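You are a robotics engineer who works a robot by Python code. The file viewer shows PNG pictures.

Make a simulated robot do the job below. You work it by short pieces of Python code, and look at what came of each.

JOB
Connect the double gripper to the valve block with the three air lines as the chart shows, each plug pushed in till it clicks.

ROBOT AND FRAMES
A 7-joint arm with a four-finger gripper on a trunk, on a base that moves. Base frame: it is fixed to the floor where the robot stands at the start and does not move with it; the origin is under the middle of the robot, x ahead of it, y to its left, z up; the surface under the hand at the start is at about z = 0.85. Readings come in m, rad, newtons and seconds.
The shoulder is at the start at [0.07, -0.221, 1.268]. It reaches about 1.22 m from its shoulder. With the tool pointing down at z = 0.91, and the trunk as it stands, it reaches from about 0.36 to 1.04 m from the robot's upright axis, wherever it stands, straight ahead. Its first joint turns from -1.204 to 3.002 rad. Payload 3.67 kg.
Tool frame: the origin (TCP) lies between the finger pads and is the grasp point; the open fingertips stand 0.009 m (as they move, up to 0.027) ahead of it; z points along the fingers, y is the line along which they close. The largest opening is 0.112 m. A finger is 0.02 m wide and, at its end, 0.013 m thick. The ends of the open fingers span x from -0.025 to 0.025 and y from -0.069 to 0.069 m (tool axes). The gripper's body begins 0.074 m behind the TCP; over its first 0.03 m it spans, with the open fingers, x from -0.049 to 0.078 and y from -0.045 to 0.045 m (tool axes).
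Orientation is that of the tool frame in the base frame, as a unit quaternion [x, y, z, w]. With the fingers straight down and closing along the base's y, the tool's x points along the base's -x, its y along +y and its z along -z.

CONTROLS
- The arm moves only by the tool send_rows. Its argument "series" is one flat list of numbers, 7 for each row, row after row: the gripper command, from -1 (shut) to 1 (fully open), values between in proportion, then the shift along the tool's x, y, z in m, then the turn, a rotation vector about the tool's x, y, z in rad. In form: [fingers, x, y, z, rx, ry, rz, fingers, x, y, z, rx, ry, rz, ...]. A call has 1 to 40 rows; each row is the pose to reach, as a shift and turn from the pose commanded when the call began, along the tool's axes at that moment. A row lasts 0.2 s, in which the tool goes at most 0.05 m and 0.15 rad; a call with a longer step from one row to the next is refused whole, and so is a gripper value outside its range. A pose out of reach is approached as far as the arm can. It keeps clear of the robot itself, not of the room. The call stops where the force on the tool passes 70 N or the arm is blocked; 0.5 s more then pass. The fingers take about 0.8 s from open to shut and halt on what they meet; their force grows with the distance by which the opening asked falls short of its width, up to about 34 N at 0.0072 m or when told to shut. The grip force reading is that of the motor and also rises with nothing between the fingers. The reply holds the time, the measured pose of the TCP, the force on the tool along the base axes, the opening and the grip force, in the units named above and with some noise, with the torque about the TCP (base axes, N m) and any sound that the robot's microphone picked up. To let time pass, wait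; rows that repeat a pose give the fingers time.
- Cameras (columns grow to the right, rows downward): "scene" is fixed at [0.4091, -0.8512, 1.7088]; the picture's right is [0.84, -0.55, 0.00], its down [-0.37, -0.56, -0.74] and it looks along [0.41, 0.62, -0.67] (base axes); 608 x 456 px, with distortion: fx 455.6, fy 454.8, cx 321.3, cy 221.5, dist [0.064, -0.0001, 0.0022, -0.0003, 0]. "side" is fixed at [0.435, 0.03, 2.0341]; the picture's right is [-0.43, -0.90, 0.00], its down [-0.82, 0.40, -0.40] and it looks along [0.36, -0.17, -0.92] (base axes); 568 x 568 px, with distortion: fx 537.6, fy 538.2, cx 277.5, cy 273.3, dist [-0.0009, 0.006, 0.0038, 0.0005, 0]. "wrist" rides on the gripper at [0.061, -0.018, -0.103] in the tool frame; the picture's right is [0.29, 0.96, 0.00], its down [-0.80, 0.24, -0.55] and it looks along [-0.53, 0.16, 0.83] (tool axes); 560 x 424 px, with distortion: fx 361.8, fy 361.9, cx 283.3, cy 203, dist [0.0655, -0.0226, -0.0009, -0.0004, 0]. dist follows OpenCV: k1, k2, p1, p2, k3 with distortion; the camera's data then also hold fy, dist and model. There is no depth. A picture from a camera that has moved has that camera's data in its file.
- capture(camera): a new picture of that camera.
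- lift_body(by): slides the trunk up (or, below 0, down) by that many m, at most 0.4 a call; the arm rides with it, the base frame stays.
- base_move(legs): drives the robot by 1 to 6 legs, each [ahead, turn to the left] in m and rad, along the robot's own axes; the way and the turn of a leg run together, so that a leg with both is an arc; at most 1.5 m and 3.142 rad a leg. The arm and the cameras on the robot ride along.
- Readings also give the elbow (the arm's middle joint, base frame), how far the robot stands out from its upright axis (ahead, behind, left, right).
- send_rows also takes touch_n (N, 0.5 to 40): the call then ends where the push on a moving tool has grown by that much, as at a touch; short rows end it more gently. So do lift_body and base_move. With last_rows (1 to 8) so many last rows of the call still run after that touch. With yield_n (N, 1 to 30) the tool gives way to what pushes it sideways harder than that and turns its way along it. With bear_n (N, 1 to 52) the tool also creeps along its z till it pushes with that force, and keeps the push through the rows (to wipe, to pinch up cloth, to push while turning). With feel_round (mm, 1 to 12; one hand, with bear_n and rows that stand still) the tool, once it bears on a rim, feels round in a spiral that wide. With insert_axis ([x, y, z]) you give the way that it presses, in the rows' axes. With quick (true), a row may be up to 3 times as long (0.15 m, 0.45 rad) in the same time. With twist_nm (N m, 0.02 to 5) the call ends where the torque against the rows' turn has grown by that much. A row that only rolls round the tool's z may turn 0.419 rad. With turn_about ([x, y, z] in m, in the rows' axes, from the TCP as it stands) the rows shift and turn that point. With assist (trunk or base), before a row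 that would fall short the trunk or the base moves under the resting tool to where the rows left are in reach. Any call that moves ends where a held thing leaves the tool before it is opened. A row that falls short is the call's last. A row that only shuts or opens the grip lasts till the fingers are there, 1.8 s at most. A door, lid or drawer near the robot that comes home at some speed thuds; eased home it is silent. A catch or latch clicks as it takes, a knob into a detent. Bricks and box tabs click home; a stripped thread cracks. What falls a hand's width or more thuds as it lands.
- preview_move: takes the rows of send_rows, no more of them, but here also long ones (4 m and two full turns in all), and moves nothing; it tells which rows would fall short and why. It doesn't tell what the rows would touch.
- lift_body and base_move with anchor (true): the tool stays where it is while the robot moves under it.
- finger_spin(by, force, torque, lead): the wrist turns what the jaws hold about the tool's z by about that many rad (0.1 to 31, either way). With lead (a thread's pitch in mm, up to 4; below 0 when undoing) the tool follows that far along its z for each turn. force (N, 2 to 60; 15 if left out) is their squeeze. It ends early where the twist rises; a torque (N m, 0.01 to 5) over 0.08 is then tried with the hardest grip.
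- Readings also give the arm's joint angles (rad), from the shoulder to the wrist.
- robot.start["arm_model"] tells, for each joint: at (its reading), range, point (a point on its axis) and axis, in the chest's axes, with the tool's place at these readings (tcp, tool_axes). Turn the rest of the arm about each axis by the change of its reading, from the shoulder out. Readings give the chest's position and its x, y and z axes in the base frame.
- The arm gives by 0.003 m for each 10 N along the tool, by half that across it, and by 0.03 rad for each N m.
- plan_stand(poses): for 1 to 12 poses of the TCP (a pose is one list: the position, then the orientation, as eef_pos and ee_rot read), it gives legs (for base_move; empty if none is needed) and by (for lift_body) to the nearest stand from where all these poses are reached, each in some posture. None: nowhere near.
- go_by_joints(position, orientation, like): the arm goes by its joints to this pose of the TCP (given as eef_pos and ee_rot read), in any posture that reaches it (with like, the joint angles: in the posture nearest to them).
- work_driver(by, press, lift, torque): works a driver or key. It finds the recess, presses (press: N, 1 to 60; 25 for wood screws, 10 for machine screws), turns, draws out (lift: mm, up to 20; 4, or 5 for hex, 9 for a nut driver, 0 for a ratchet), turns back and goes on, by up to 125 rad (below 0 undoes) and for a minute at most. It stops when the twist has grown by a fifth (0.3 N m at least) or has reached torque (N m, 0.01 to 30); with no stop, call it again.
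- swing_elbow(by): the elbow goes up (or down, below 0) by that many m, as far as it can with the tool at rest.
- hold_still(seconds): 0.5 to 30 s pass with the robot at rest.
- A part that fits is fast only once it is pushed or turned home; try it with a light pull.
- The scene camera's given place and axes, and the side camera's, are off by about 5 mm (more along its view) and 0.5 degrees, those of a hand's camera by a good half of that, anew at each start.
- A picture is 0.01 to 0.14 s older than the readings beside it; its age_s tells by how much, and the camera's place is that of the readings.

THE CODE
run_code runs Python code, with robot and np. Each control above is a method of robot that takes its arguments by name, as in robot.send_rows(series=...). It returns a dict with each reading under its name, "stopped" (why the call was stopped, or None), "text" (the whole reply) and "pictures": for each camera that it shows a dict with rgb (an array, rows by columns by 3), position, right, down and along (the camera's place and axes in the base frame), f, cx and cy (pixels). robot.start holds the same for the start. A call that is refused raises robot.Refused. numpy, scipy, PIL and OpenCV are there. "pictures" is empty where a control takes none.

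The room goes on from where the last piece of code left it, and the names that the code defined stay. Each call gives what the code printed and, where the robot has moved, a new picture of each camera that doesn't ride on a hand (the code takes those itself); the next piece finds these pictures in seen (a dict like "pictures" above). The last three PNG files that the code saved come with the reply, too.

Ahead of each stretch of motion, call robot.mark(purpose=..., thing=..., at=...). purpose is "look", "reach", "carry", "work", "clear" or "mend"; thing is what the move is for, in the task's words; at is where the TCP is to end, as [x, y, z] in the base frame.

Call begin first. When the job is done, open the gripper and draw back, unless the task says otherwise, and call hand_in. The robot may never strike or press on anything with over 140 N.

Request:
begin()

```text
The code runs in /workdir/runs/start0.
time: 0.0
eef_pos: [0.5282, 0.0986, 1.267]
ee_rot: [-0.001, 1.0, 0.0, 0.001]
contact_force: [-0.1, 0.1, -0.5]
wrist_torque: [-0.04, -0.04, -0.01]
opening: 0.1122
gripper_force: 0.1
joint angles: [2.889, -0.079, 0.648, 2.002, -0.117, -0.894, 0.719]
elbow: [0.2285, -0.1594, 1.759]
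trunk travel left (down, up): [-0.716, 0.124]
robot x, y, heading: [0.0015, 0.0009, -0.0]
stands out: [0.598, 0.28, 0.3, 0.3]
chest position: [0.0012, 0.0001, 1.2677]
chest axes: [[1.0, 0.0, -0.0001], [0.0, 1.0, 0.0001], [0.0001, -0.0001, 1.0]]
at 0 s; pictures: scene, side
```

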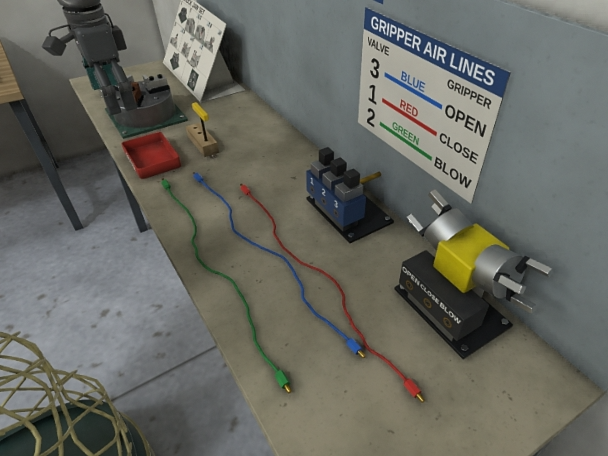

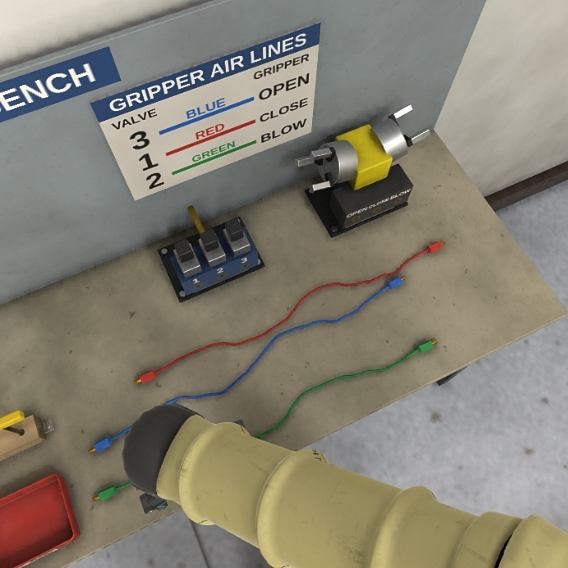

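```python
import cv2, json
from PIL import Image
S=robot.start
print(S.keys())
for k,v in S.items():
    if k not in('pictures','text'): print(k,v)
for c,p in S['pictures'].items():
    print(c,{k:(v if k!='rgb' else v.shape) for k,v in p.items()})
w=robot.capture(camera='wrist')
print(w.keys())
print({k:(v if k!='rgb' else v.shape) for k,v in w['pictures']['wrist'].items()})
def save(rgb,name,box=None,s=1):
    im=Image.fromarray(rgb)
    if box: im=im.crop(box)
    if s!=1: im=im.resize((int(im.width*s),int(im.height*s)),Image.BICUBIC)
    im.save(name)
W0=w['pictures']['wrist']
save(W0['rgb'],'w0.png',s=2)
save(S['pictures']['scene']['rgb'],'sc.png',(130,130,570,430),3)
save(S['pictures']['side']['rgb'],'si.png',(70,90,470,520),3)
```

```text
dict_keys(['stopped', 'text', 'time', 'eef_pos', 'ee_rot', 'contact_force', 'wrist_torque', 'opening', 'gripper_force', 'joint angles', 'elbow', 'trunk travel left (down, up)', 'robot x, y, heading', 'stands out', 'chest position', 'chest axes', 'pictures', 'arm_model'])
stopped None
time 0.0
eef_pos [0.5282, 0.0986, 1.267]
ee_rot [-0.001, 1.0, 0.0, 0.001]
contact_force [-0.1, 0.1, -0.5]
wrist_torque [-0.04, -0.04, -0.01]
opening 0.1122
gripper_force 0.1
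joint angles [2.889, -0.079, 0.648, 2.002, -0.117, -0.894, 0.719]
elbow [0.2285, -0.1594, 1.759]
trunk travel left (down, up) [-0.716, 0.124]
robot x, y, heading [0.0015, 0.0009, -0.0]
stands out [0.598, 0.28, 0.3, 0.3]
chest position [0.0012, 0.0001, 1.2677]
chest axes [[1.0, 0.0, -0.0001], [0.0, 1.0, 0.0001], [0.0001, -0.0001, 1.0]]
arm_model {'at': [2.88904, -0.07784, 0.64734, 2.00242, -0.11659, -0.89431, 0.71908], 'range': [[-1.15192, 2.96706], [-0.40143, 2.56563], [-2.56563, 2.56563], [0.03491, 2.51327], [-2.86234, 2.86234], [-2.00713, 2.00713], [-3.00197, 3.00197]], 'point': [[0.0698, -0.136, 0.0001], [0.0698, -0.2213, 0.0001], [0.1087, -0.2092, 0.1507], [0.2272, -0.1588, 0.4932], [0.3372, -0.0682, 0.4253], [0.5287, 0.0995, 0.221], [0.5287, 0.0994, 0.166]], 'axis': [[0.0, -1.0, 0.0001], [0.9683, 0.0, -0.2498], [0.249, 0.0779, 0.9654], [-0.5995, 0.7953, 0.0905], [0.5868, 0.5135, -0.6261], [0.6587, -0.7524, 0.0002], [0.0001, -0.0001, -1.0]], 'slides': [False, False, False, False, False, False, False], 'tcp': [0.5287, 0.0994, -0.0005], 'tool_axes': [[-1.0, 0.0, -0.0001], [0.0, 1.0, -0.0001], [0.0001, -0.0001, -1.0]]}
scene {'position': array([ 0.4091, -0.8512,  1.7088]), 'right': array([ 0.8361, -0.5485,  0.    ]), 'down': array([-0.3689, -0.5622, -0.7402]), 'along': array([ 0.406 ,  0.6189, -0.6724]), 'f': 455.6, 'cx': 321.3, 'cy': 221.5, 'fy': 454.8, 'dist': array([ 0.064 , -0.0001,  0.0022, -0.0003,  0.    ]), 'model': 'radial', 'age_s': 0.103, 'rgb': (456, 608, 3)}
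wrist {'position': array([0.4693, 0.0805, 1.3731]), 'right': array([-2.895e-01,  9.572e-01,  5.000e-04]), 'down': array([0.7963, 0.2405, 0.555 ]), 'along': array([ 0.5312,  0.161 , -0.8318]), 'f': 361.8, 'cx': 283.3, 'cy': 203.0, 'fy': 361.9, 'dist': array([ 0.0655, -0.0226, -0.0009, -0.0004,  0.    ]), 'model': 'radial', 'age_s': 0.133, 'rgb': (424, 560, 3)}
side {'position': array([0.435 , 0.03  , 2.0341]), 'right': array([-0.4336, -0.9011,  0.    ]), 'down': array([-0.8246,  0.3968, -0.4032]), 'along': array([ 0.3633, -0.1748, -0.9151]), 'f': 537.6, 'cx': 277.5, 'cy': 273.3, 'fy': 538.2, 'dist': array([-0.0009,  0.006 ,  0.0038,  0.0005,  0.    ]), 'model': 'radial', 'age_s': 0.127, 'rgb': (568, 568, 3)}
dict_keys(['stopped', 'text', 'taken', 'pictures'])
{'position': array([0.4693, 0.0805, 1.3731]), 'right': array([-2.895e-01,  9.572e-01,  5.000e-04]), 'down': array([0.7963, 0.2405, 0.555 ]), 'along': array([ 0.5312,  0.161 , -0.8318]), 'f': 361.8, 'cx': 283.3, 'cy': 203.0, 'fy': 361.9, 'dist': array([ 0.0655, -0.0226, -0.0009, -0.0004,  0.    ]), 'model': 'radial', 'age_s': 0.133, 'rgb': (424, 560, 3)}
at 0 s; pictures: w0.png, sc.png, si.png
```

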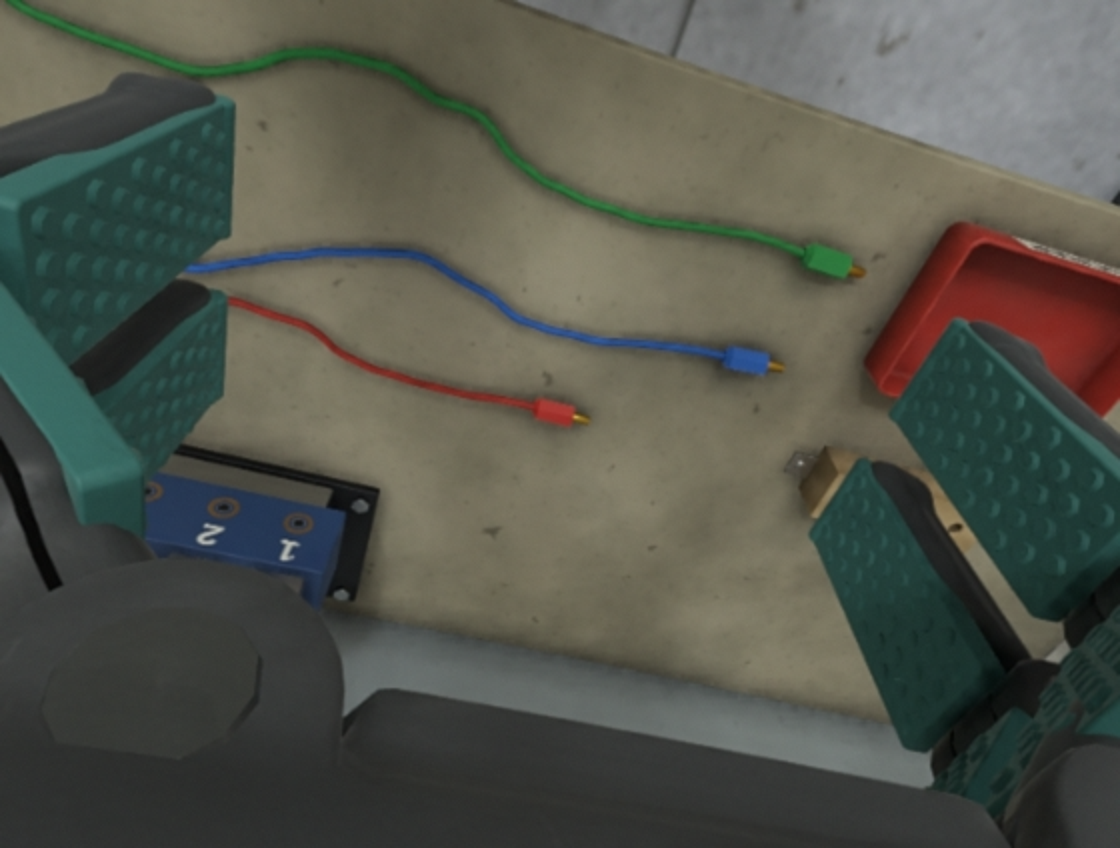

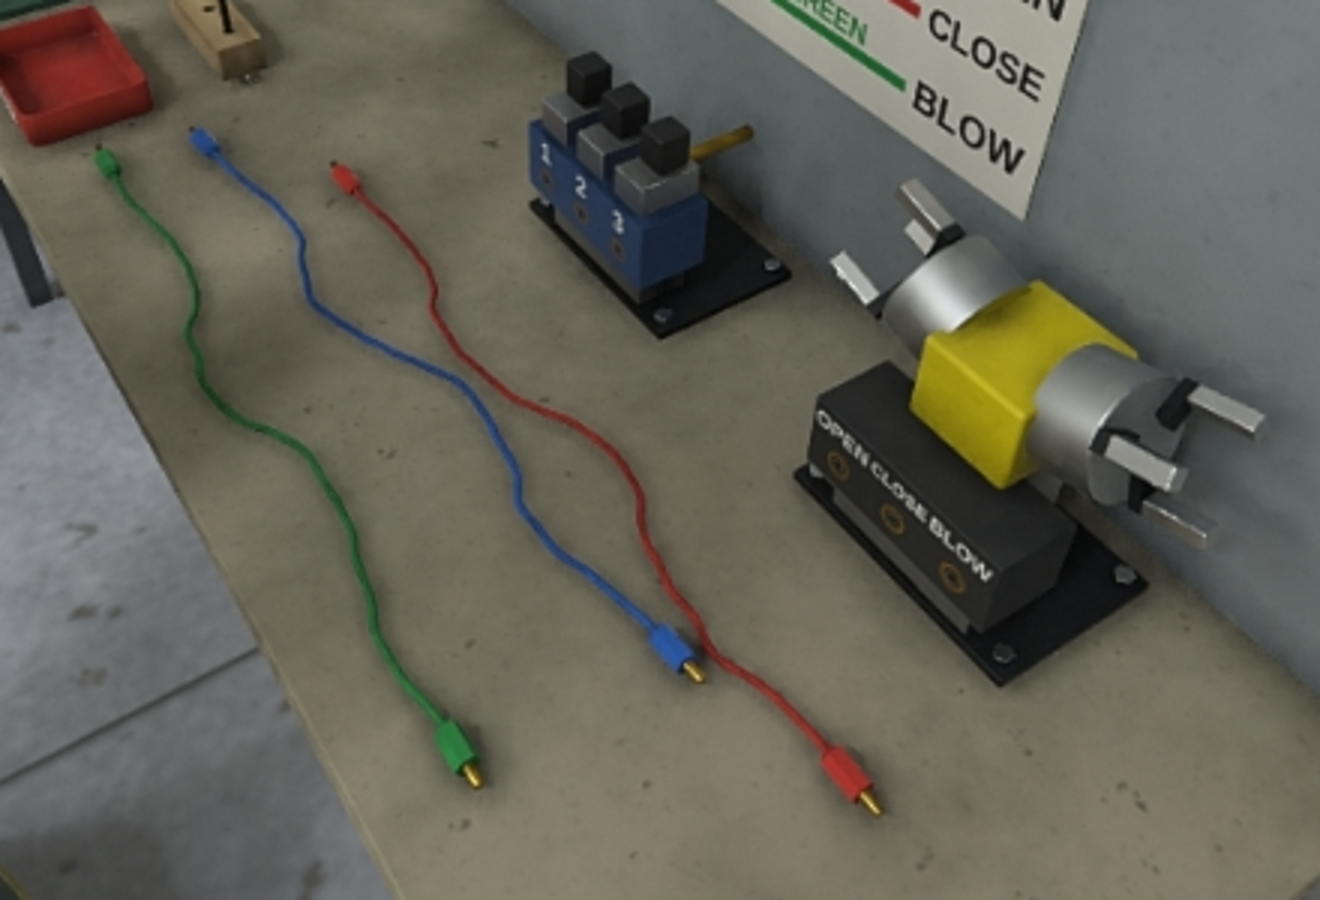

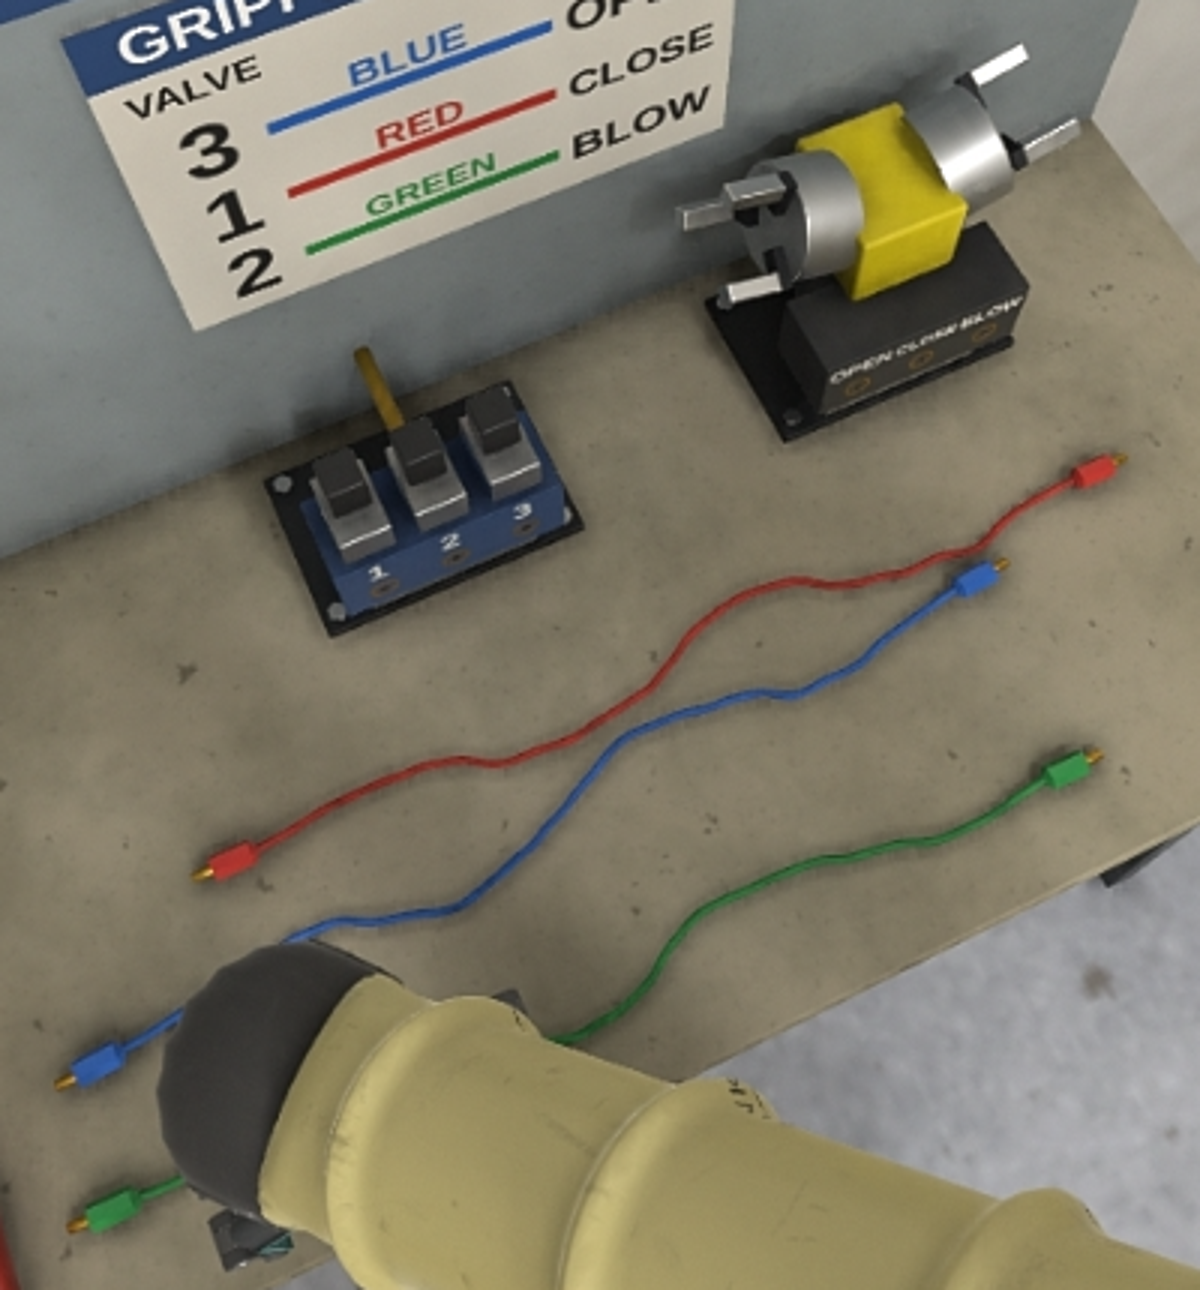

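```python
from scipy.spatial.transform import Rotation as Rot
def cap(cam,n=1):
    ps=[robot.capture(camera=cam)['pictures'][cam] for _ in range(n)]
    p=dict(ps[-1])
    p['rgb']=np.clip(np.mean([q['rgb'].astype(float) for q in ps],0)+.5,0,255).astype(np.uint8)
    for k in('position','right','down','along'): p[k]=np.mean([q[k] for q in ps],0)
    return p
def KD(p):
    return np.array([[p['f'],0,p['cx']],[0,p.get('fy',p['f']),p['cy']],[0,0,1.]]),np.array(p['dist'],float)
def RC(p):
    M=np.array([p['right'],p['down'],p['along']],float)
    u,s,vt=np.linalg.svd(M); return u@vt
def ray(p,uv):
    K,D=KD(p)
    x=cv2.undistortPoints(np.array([[uv]],float),K,D)[0,0]
    d=RC(p).T@np.array([x[0],x[1],1.]); return np.array(p['position'],float),d/np.linalg.norm(d)
def proj(p,X):
    K,D=KD(p); X=np.atleast_2d(np.array(X,float))
    Xc=(X-p['position'])@RC(p).T
    return cv2.projectPoints(Xc,np.zeros(3),np.zeros(3),K,D)[0][:,0]
def onz(p,uv,z):
    o,d=ray(p,uv); return o+d*(z-o[2])/d[2]
def tri(obs):
    A=np.zeros((3,3));b=np.zeros(3)
    for p,uv in obs:
        o,d=ray(p,uv); M=np.eye(3)-np.outer(d,d); A+=M;b+=M@o
    X=np.linalg.solve(A,b)
    return X,[np.round(proj(p,X)[0]-uv,1) for p,uv in obs]
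from PIL import ImageDraw
def zoom(p,c,r,s,gain=1.0,marks=None,gamma=1.0):
    rgb=p['rgb'] if isinstance(p,dict) else p
    if isinstance(r,int): r=(r,r)
    x0,y0=int(c[0]-r[0]),int(c[1]-r[1])
    im=Image.fromarray(np.clip(255*(rgb/255.*gain)**gamma,0,255).astype(np.uint8)).crop((x0,y0,x0+2*r[0],y0+2*r[1])).resize((2*r[0]*s,2*r[1]*s),Image.BICUBIC)
    d=ImageDraw.Draw(im)
    st=10 if s>=4 else 20
    for x in range((x0//st+1)*st,x0+2*r[0],st):
        X=(x-x0+.5)*s; d.line([X,0,X,6],fill='yellow'); d.text((X-8,7),str(x),fill='yellow')
    for y in range((y0//st+1)*st,y0+2*r[1],st):
        Y=(y-y0+.5)*s; d.line([0,Y,6,Y],fill='yellow'); d.text((8,Y-5),str(y),fill='yellow')
    if marks is not None:
        for m in marks:
            X=(m[0]-x0+.5)*s;Y=(m[1]-y0+.5)*s
            d.line([X-4,Y,X+4,Y],fill='magenta'); d.line([X,Y-4,X,Y+4],fill='magenta')
    return im
def sheet(ims,name,cols=3):
    w=max(i.width for i in ims);h=max(i.height for i in ims)
    rows=(len(ims)+cols-1)//cols
    o=Image.new('RGB',(w*cols,h*rows))
    for k,i in enumerate(ims): o.paste(i,((k%cols)*w,(k//cols)*h))
    o.save(name)
SC=cap('scene',8);SI=cap('side',8);W0=cap('wrist',8)
sheet([zoom(SC,(335,200),45,7,1.3),zoom(SC,(435,305),45,7,1.6),zoom(SI,(217,268),45,7,1.3),zoom(SI,(375,210),45,7,1.6)],'a.png',2)
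sheet([zoom(W0,(130,260),(70,50),8,1.3)],'b.png',1)
pl_sc=[(245,189),(198,177),(166,184),(413,388),(355,348),(283,381)]
pl_si=[(147,377),(101,445),(106,494),(436,247),(397,283),(427,346)]
pl_w=[(280,206),(376,181),(417,132)]
sheet([zoom(SC,c,18,8) for c in pl_sc]+[zoom(SI,c,18,8) for c in pl_si]+[zoom(W0,c,18,8) for c in pl_w],'c.png',3)
```

```text
at 0 s; pictures: a.png, b.png, c.png
```

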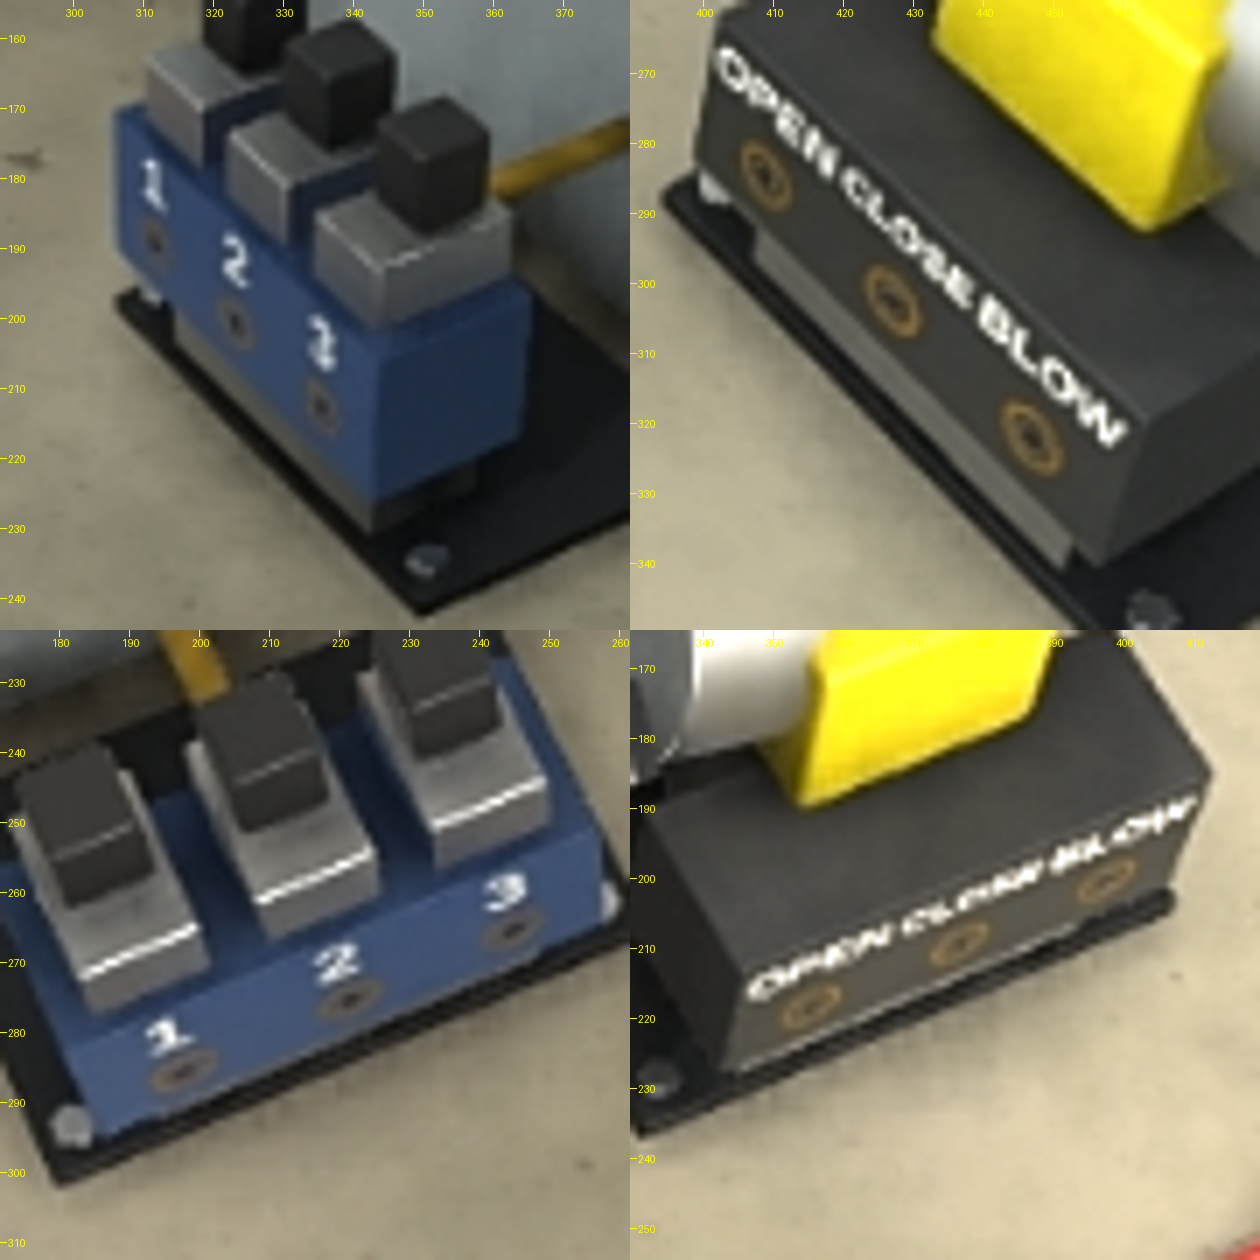

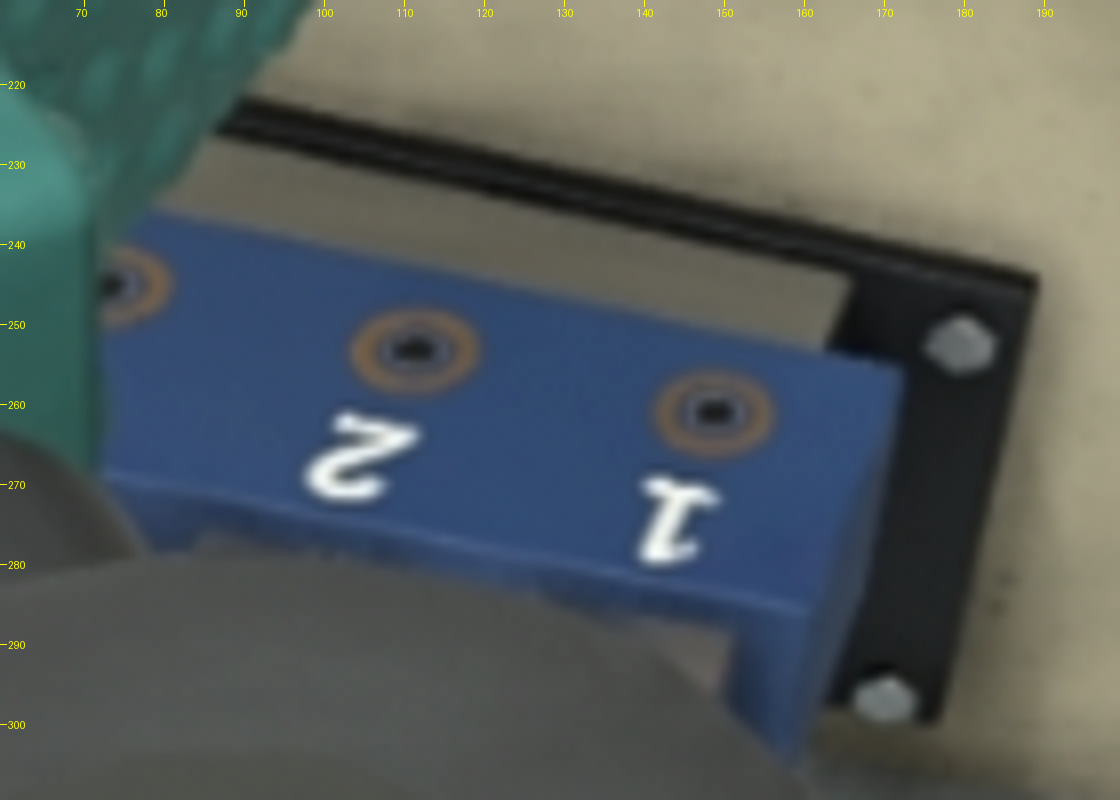

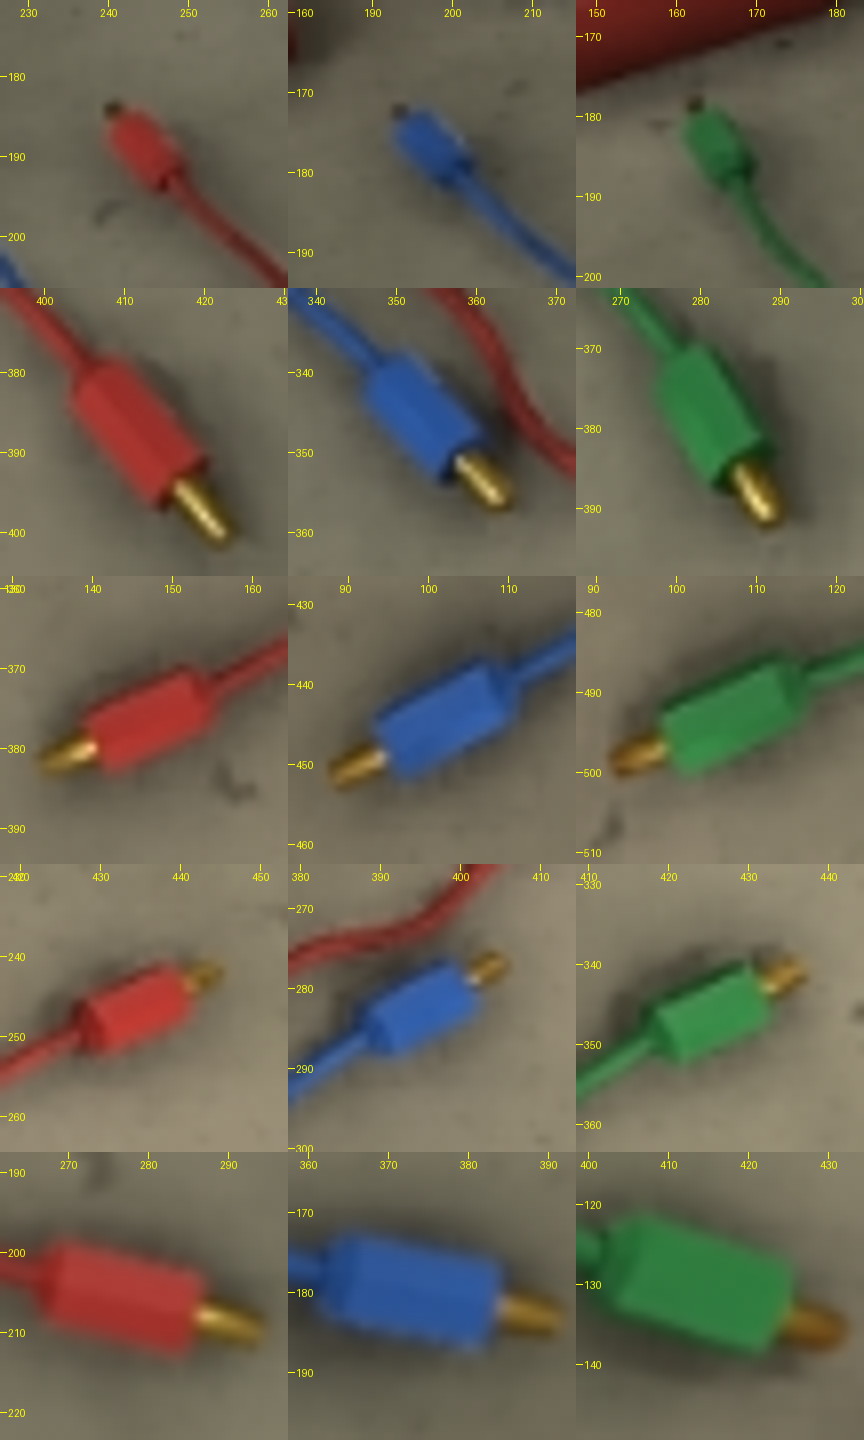

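```python
np.set_printoptions(precision=4,suppress=True,linewidth=150)
obs0={
'1':[(SC,(311.8,189.2)),(SI,(197.6,285.5)),(W0,(148.75,261.1))],
'2':[(SC,(323.2,200.6)),(SI,(221.5,275.2)),(W0,(111.25,253.4))],
'3':[(SC,(335.5,212.8)),(SI,(244.8,265.4)),(W0,(73.3,245.3))],
'O':[(SC,(408.9,284.6)),(SI,(355.4,218.2))],
'C':[(SC,(427.1,302.5)),(SI,(376.5,209.4))],
'B':[(SC,(446.9,321.9)),(SI,(397.5,200.5))],
'rL':[(SC,(244.3,189)),(SI,(147,376.3)),(W0,(277,205.8))],
'bL':[(SC,(197.5,176.8)),(SI,(101.7,444.2)),(W0,(373.3,180))],
'gL':[(SC,(165,183.8)),(SI,(107,492.7)),(W0,(414,130))],
'rR':[(SC,(411.7,387.4)),(SI,(434.3,246.4))],
'bR':[(SC,(353.4,345.6)),(SI,(395.2,282.6))],
'gR':[(SC,(281.8,378.6)),(SI,(425.3,346))],
'rLt':[(SC,(240.3,183.8)),(SI,(133.6,382.2)),(W0,(294.5,210))],
'bLt':[(SC,(193,172)),(SI,(87.7,452)),(W0,(391.8,183.7))],
'gLt':[(SC,(162.1,178.2)),(SI,(92,499)),(W0,(432.3,136))],
'rRt':[(SC,(423,401)),(SI,(445,241.5))],
'bRt':[(SC,(363.6,356.2)),(SI,(405.6,276.4))],
'gRt':[(SC,(289,391.2)),(SI,(436.8,340.2))],
}
P0={}
for k,o in obs0.items():
    X,e=tri(o);P0[k]=X
    print(k,X,e, tri(o[:2])[0])
for a,b in(('1','3'),('O','B')):
    d=P0[a]-P0[b];print(d,np.linalg.norm(d),np.degrees(np.arctan2(d[1],d[0])))
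for k in 'rL bL gL rR bR gR'.split():
    d=P0[k+'t']-P0[k];print(k,d,np.linalg.norm(d),np.degrees(np.arctan2(d[1],d[0])))
```

```text
1 [ 0.9266 -0.0098  0.9295] [array([-1. ,  0.7]), array([ 0.2, -1.3]), array([0.6, 0.7])] [ 0.9274 -0.0088  0.929 ]
2 [ 0.9262 -0.0677  0.9294] [array([-0.9,  0.6]), array([ 0.3, -1.2]), array([0.8, 0.7])] [ 0.9272 -0.0666  0.9285]
3 [ 0.9266 -0.1249  0.9276] [array([-1. ,  0.6]), array([ 0.2, -1.3]), array([0.7, 0.5])] [ 0.9275 -0.124   0.9267]
O [ 0.9266 -0.4103  0.9256] [array([-1.1,  0.7]), array([-0.2, -1.2])] [ 0.9266 -0.4103  0.9256]
C [ 0.9265 -0.4678  0.9247] [array([-1.3,  0.8]), array([-0.2, -1.3])] [ 0.9265 -0.4678  0.9247]
B [ 0.9262 -0.5258  0.9245] [array([-1.3,  0.8]), array([-0.2, -1.3])] [ 0.9262 -0.5258  0.9245]
rL [0.8029 0.1704 0.8657] [array([-0.6,  0.5]), array([-0.1, -0.7]), array([-0. ,  0.6])] [0.8032 0.1704 0.8663]
bL [0.7104 0.3048 0.8648] [array([-0.7,  0.4]), array([-0.4, -0.6]), array([-0.5,  0.6])] [0.7107 0.3042 0.8657]
gL [0.616  0.3249 0.8648] [array([-0.9,  0.3]), array([-0.6, -0.2]), array([-1.3,  0.9])] [0.6167 0.3236 0.8658]
rR [ 0.8025 -0.5715  0.8592] [array([-0.9,  0.5]), array([-0.2, -0.8])] [ 0.8025 -0.5715  0.8592]
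bR [ 0.7609 -0.4354  0.8608] [array([-0.9,  0.5]), array([-0.3, -0.9])] [ 0.7609 -0.4354  0.8608]
gR [ 0.5982 -0.4168  0.8603] [array([-0.8,  0.4]), array([-0.3, -0.7])] [ 0.5982 -0.4168  0.8603]
rLt [0.8042 0.2017 0.864 ] [array([-0.8,  0.6]), array([-0.3, -0.7]), array([-0.2,  0.8])] [0.8045 0.2012 0.8652]
bLt [0.7082 0.336  0.8649] [array([-0.8,  0.4]), array([-0.5, -0.5]), array([-0.7,  0.6])] [0.7086 0.335  0.8658]
gLt [0.6175 0.3552 0.8658] [array([-1. ,  0.4]), array([-0.5, -0.1]), array([-1.4,  1.4])] [0.6186 0.354  0.8669]
rRt [ 0.803  -0.6032  0.8578] [array([-0.8,  0.5]), array([-0.2, -0.8])] [ 0.803  -0.6032  0.8578]
bRt [ 0.7643 -0.4665  0.8596] [array([-0.9,  0.6]), array([-0.3, -0.9])] [ 0.7643 -0.4665  0.8596]
gRt [ 0.5977 -0.4474  0.8604] [array([-0.5,  0.3]), array([-0.2, -0.4])] [ 0.5977 -0.4474  0.8604]
[0.     0.1152 0.0018] 0.11517890844051616 89.99038964258085
[0.0004 0.1155 0.0011] 0.11553852275045168 89.80313137103676
rL [ 0.0013  0.0313 -0.0017] 0.03135235598154377 87.61078179524135
bL [-0.0022  0.0311  0.0001] 0.031207871316697017 93.9718793614422
gL [0.0015 0.0303 0.001 ] 0.03031498979151552 87.18328834119421
rR [ 0.0004 -0.0317 -0.0014] 0.03171518116684183 -89.21620619255606
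bR [ 0.0034 -0.0311 -0.0013] 0.03129795821634574 -83.67842055213967
gR [-0.0004 -0.0305  0.    ] 0.030541614291719598 -90.8093195005981
at 0 s; pictures: none, as the robot has not moved
```

```python
sheet([zoom(SC,(470,265),(90,95),6,1.3)],'a.png',1)
sheet([zoom(SI,(362,168),(78,72),7,1.3)],'b.png',1)
def pose(r): return np.array(r['eef_pos'],float),Rot.from_quat(r['ee_rot']).as_matrix()
p0,R0=pose(S)
pts=[]
for y in(-.056,.056):
    for x in(-.025,-.005,.005,.025):
        for z in (0.009,0,-.01,-.02,-.03):
            pts.append(p0+R0@[x,y,z])
sheet([zoom(W0,(280,212),(280,212),2,1.3,marks=proj(W0,pts))],'c.png',1)
# solenoid corners
for n,a,b in [('coil3 top front right',(349.0,177.5),(241.8,229.3)),('coil3 top front left',(343.3,173.0),(230.5,233.8)),('grey3 top fr',(344.5,192.3),(249,244.5)),('grey3 top fl',(334.5,184.0),(233.3,251)),('blue top fr',(343.5,205.2),(257,249.8)),('blue top fl',(306,171),(181.5,281))]:
    print(n,tri([(SC,a),(SI,b)]))
```

```text
coil3 top front right (array([ 0.9565, -0.1371,  1.0378]), [array([-0.7,  0.5]), array([-0.2, -1. ])])
coil3 top front left (array([ 0.9579, -0.1116,  1.0355]), [array([-0.6,  0.4]), array([-0.2, -0.9])])
grey3 top fr (array([ 0.9377, -0.1427,  1.0016]), [array([-1.7,  1.1]), array([-0.4, -2.2])])
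grey3 top fl (array([ 0.9348, -0.1051,  1.0054]), [array([-1.2,  0.8]), array([-0.3, -1.6])])
blue top fr (array([ 0.9282, -0.1568,  0.9757]), [array([-0.9,  0.5]), array([-0.2, -1.1])])
blue top fl (array([0.9301, 0.0204, 0.9734]), [array([-0.2,  0.2]), array([-0.1, -0.4])])
at 0 s; pictures: a.png, b.png, c.png
```

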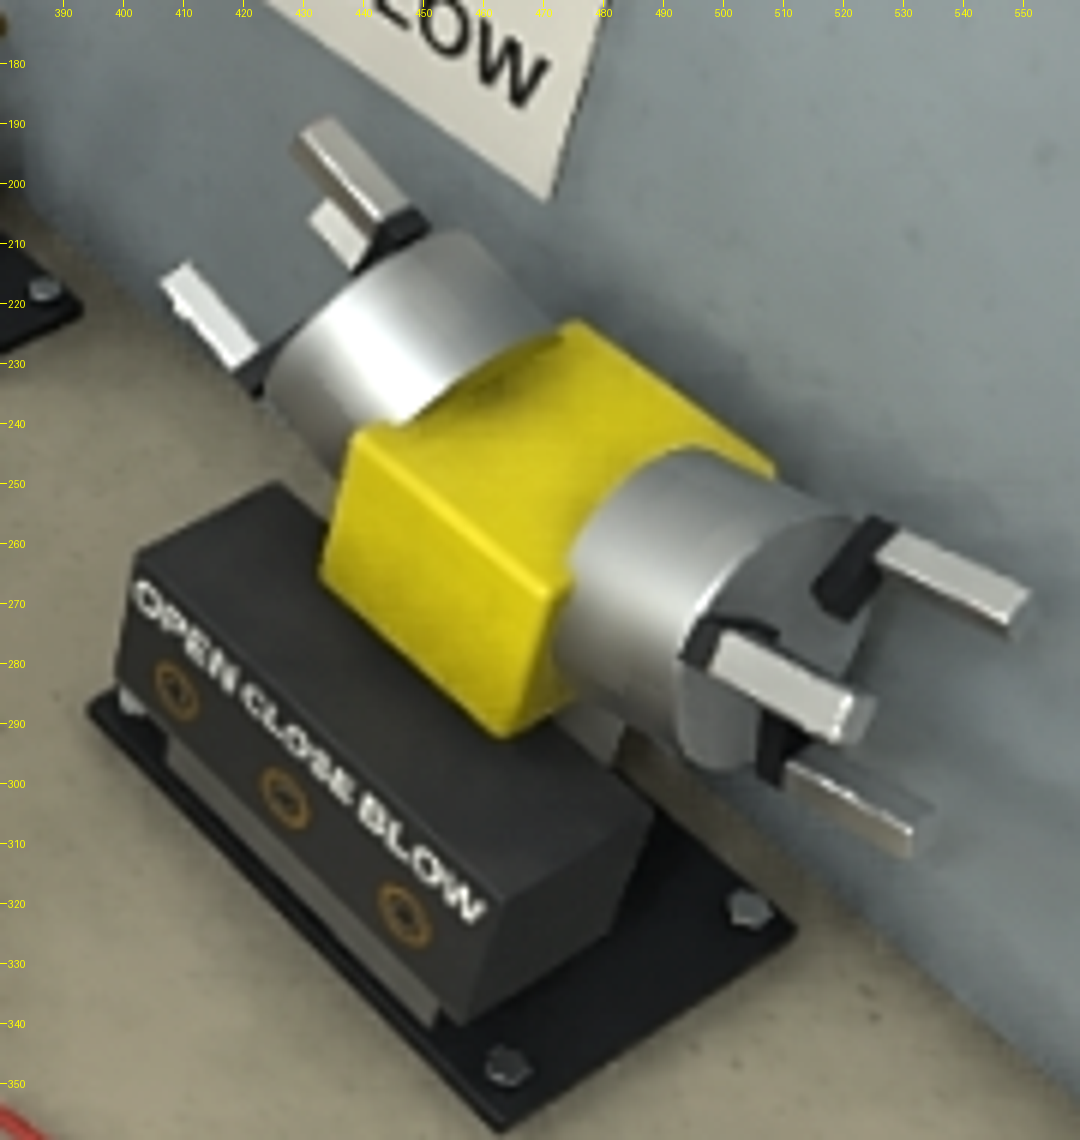

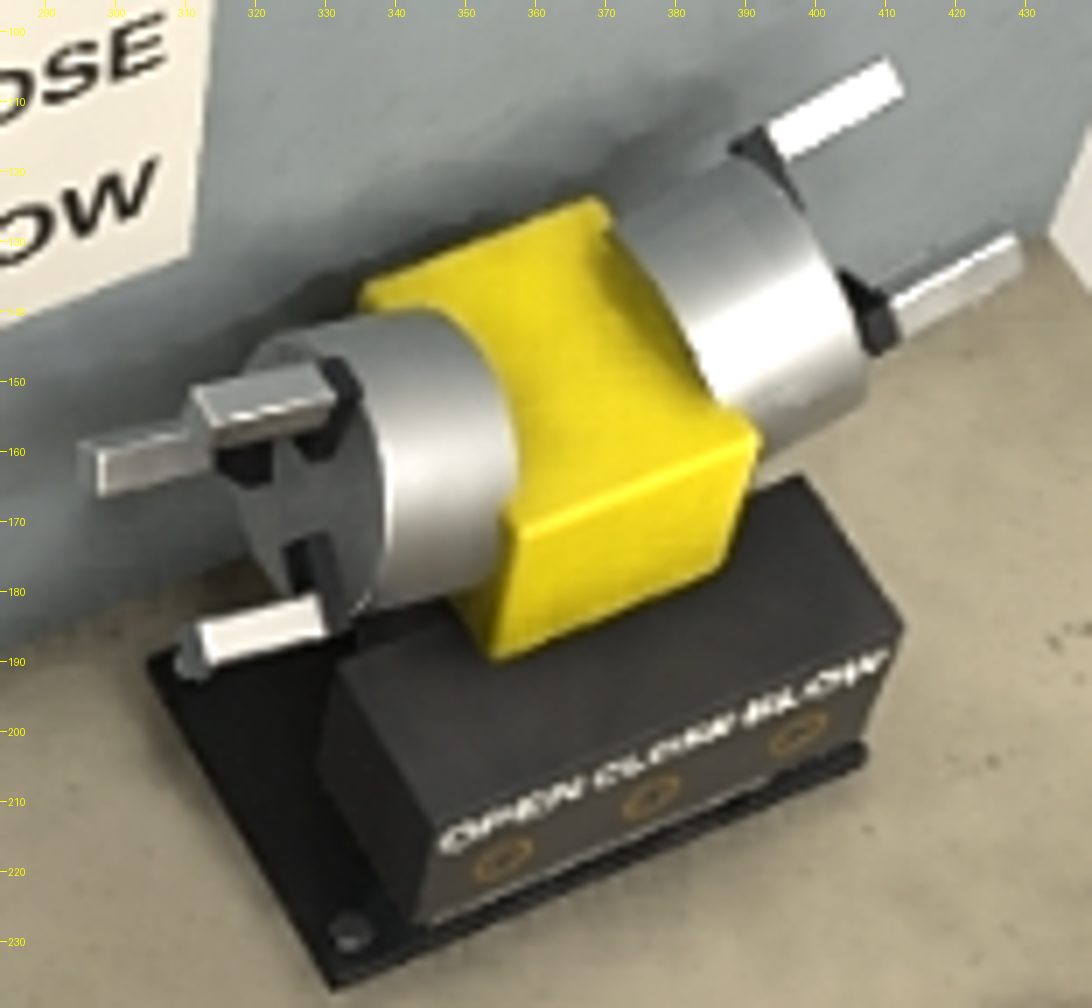

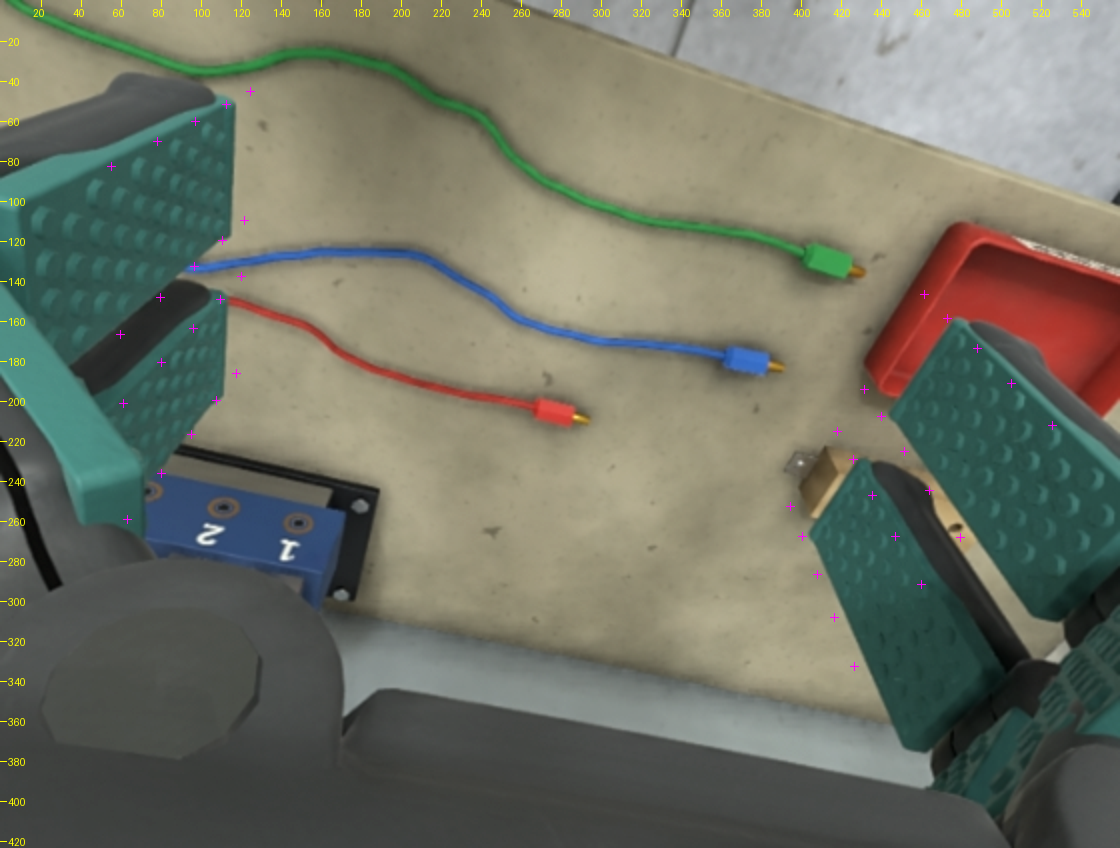

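```python
for n,a,b in [('ytfl',(438.5,241.5),(356.5,171.5)),('ytfr',(470,268),(392,157.5)),('ybfl',(433,265.5),(354,190)),('ybfr',(463,292.5),(386.5,176.5)),('rjaw',(522,289),(428.5,131.5)),('ljaw',(408.5,216),(311,188)),('ltop',(431.5,191.5),(312,155.5)),
 ('blk tfl',(402,261.5),(345.3,212.5)),('blk tfr',(463,319),(412.5,185)),('plate fl',(394,288.5),(331,237.5)),('plate fr',(463,358),(407.3,205)),('vplate fl',(305.7,198.5),(180,302)),('vplate fr',(349.7,242.5),(264.5,266.5))]:
    print(n,tri([(SC,a),(SI,b)]))
def Rtool(yaw,tilt=0):
    # yaw: heading of the plug (tool -x), tilt: fingers lean forward
    return (Rot.from_euler('z',yaw,degrees=True)*Rot.from_euler('y',-tilt,degrees=True)).as_matrix()@np.diag([-1.,1,-1])
print(Rtool(0,10))
def Q(R): return list(Rot.from_matrix(R).as_quat())
poses=[[0.803,0.16,0.88]+Q(Rtool(90,8)),[0.71,0.295,0.88]+Q(Rtool(90,8)),[0.616,0.315,0.88]+Q(Rtool(90,8)),
[0.803,-0.56,0.88]+Q(Rtool(-90,8)),[0.76,-0.425,0.88]+Q(Rtool(-90,8)),[0.598,-0.407,0.88]+Q(Rtool(-90,8))]+[[0.9,P0[k][1],0.945]+Q(Rtool(0,8)) for k in '123OCB']
print(robot.plan_stand(poses=poses))
for ps in poses:
    Rr=Rot.from_quat(ps[3:]).as_matrix()
    row=[0]+list(R0.T@(np.array(ps[:3])-p0))+list(Rot.from_matrix(R0.T@Rr).as_rotvec())
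    r=robot.preview_move(series=row)
    print(np.array(ps[:3]),r['text'])
```

```text
ytfl (array([ 0.9762, -0.4231,  1.0436]), [array([-1. ,  0.7]), array([-0.1, -1.1])])
ytfr (array([ 0.9727, -0.5109,  1.0468]), [array([-1. ,  0.7]), array([-0.1, -1.1])])
ybfl (array([ 0.9731, -0.4253,  0.9734]), [array([-1.4,  0.9]), array([-0.2, -1.5])])
ybfr (array([ 0.9725, -0.5122,  0.9733]), [array([-1.4,  0.9]), array([-0.2, -1.4])])
rjaw (array([ 0.9868, -0.6076,  1.072 ]), [array([-2.4,  1.4]), array([-0.1, -2.1])])
ljaw (array([ 0.9896, -0.3182,  1.0294]), [array([-1. ,  0.7]), array([-0.2, -1.2])])
ltop (array([ 1.0269, -0.3356,  1.0937]), [array([-1.5,  1.1]), array([-0.2, -1.9])])
blk tfl (array([ 0.9285, -0.3784,  0.9711]), [array([-0.8,  0.5]), array([-0.2, -0.8])])
blk tfr (array([ 0.9272, -0.5565,  0.9699]), [array([-1.3,  0.8]), array([-0.2, -1.2])])
plate fl (array([ 0.9376, -0.3584,  0.8516]), [array([-1.1,  0.7]), array([-0.3, -1.2])])
plate fr (array([ 0.9366, -0.578 ,  0.8521]), [array([-1.6,  1. ]), array([-0.3, -1.5])])
vplate fl (array([0.9377, 0.0418, 0.8571]), [array([-0.7,  0.4]), array([-0.2, -0.9])])
vplate fr (array([ 0.9377, -0.176 ,  0.8543]), [array([-1.4,  0.8]), array([-0.4, -1.7])])
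[[-0.9848  0.      0.1736]
 [ 0.      1.      0.    ]
 [-0.1736  0.     -0.9848]]
{'stopped': None, 'text': 'legs: [[0.075, 0.0]]\nby: 0.0', 'legs': [[0.075, 0.0]], 'by': 0.0, 'pictures': {}}
[0.803 0.16  0.88 ] every row is in reach
[0.71  0.295 0.88 ] every row is in reach
[0.616 0.315 0.88 ] every row is in reach
[ 0.803 -0.56   0.88 ] every row is in reach
[ 0.76  -0.425  0.88 ] every row is in reach
[ 0.598 -0.407  0.88 ] every row is in reach
[ 0.9    -0.0098  0.945 ] every row is in reach
[ 0.9    -0.0677  0.945 ] every row is in reach
[ 0.9    -0.1249  0.945 ] every row is in reach
[ 0.9    -0.4103  0.945 ] every row is in reach
[ 0.9    -0.4678  0.945 ] every row is in reach
[ 0.9    -0.5258  0.945 ] every row is in reach
at 0 s; pictures: scene, side
```

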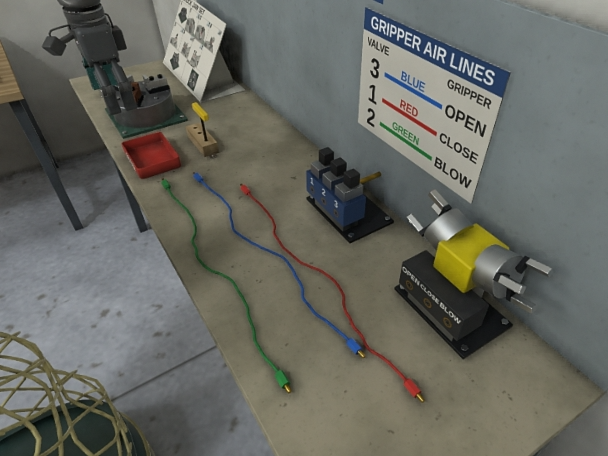

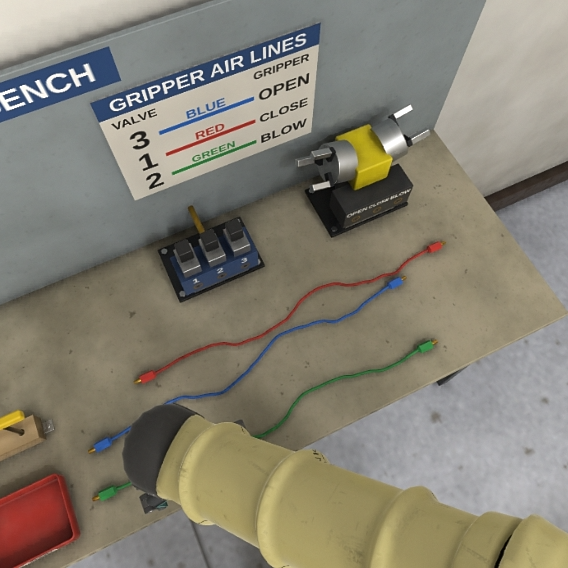

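```python
def topview(p,z,xr=(0.5,1.0),yr=(-0.68,0.42),res=0.0008,step=0.05,gain=1.2):
    xs=np.arange(xr[1],xr[0],-res);ys=np.arange(yr[1],yr[0],-res)
    X,Y=np.meshgrid(xs,ys,indexing='ij')
    P=np.stack([X.ravel(),Y.ravel(),np.full(X.size,z)],1)
    uv=projf(p,P).reshape(len(xs),len(ys),2).astype(np.float32)
    im=cv2.remap(p['rgb'],uv[...,0],uv[...,1],cv2.INTER_CUBIC)
    im=Image.fromarray(np.clip(im*gain,0,255).astype(np.uint8));d=ImageDraw.Draw(im)
    for x in np.arange(np.ceil(xr[0]/step)*step,xr[1],step):
        r=(xr[1]-x)/res; d.text((2,r-5),'%.2f'%x,fill='yellow')
        for y in np.arange(np.ceil(yr[0]/step)*step,yr[1],step):
            c=(yr[1]-y)/res; d.ellipse([c-1,r-1,c+1,r+1],fill='yellow')
    for y in np.arange(np.ceil(yr[0]/step)*step,yr[1],step):
        d.text(((yr[1]-y)/res-12,2),'%.2f'%y,fill='yellow')
    return im
def pinhole(p,Xc):
    k1,k2,p1,p2,k3=p['dist']
    z=np.maximum(Xc[...,2],1e-4)
    x=np.clip(Xc[...,0]/z,-1.3,1.3);y=np.clip(Xc[...,1]/z,-1.3,1.3);r2=x*x+y*y;k=1+k1*r2+k2*r2*r2
    xd=x*k+2*p1*x*y+p2*(r2+2*x*x);yd=y*k+p1*(r2+2*y*y)+2*p2*x*y
    return np.stack([p['f']*xd+p['cx'],p['fy']*yd+p['cy']],-1)
def projf(p,X):
    return pinhole(p,(np.atleast_2d(np.array(X,float))-p['position'])@RC(p).T)
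sheet([topview(SI,0.86),topview(SC,0.86)],'a.png',1)
sheet([topview(SI,0.858,(0.70,0.85),(-0.63,-0.35),0.00025,0.01),topview(SC,0.856,(0.70,0.85),(-0.63,-0.35),0.00025,0.01)],'b.png',1)
for i in range(5):
    c=robot.capture(camera='wrist');q=c['pictures']['wrist'];print(q['position'],q['right'],q['along'])
print(c['text'],c['taken'])
```

```text
[0.4693 0.0805 1.3731] [-0.2895  0.9572  0.0005] [ 0.5312  0.161  -0.8318]
[0.4693 0.0805 1.3731] [-0.2895  0.9572  0.0005] [ 0.5312  0.161  -0.8318]
[0.4693 0.0805 1.3731] [-0.2895  0.9572  0.0005] [ 0.5312  0.161  -0.8318]
[0.4693 0.0805 1.3731] [-0.2895  0.9572  0.0005] [ 0.5312  0.161  -0.8318]
[0.4693 0.0805 1.3731] [-0.2895  0.9572  0.0005] [ 0.5312  0.161  -0.8318]
taken
at 0 s; pictures: a.png, b.png
```

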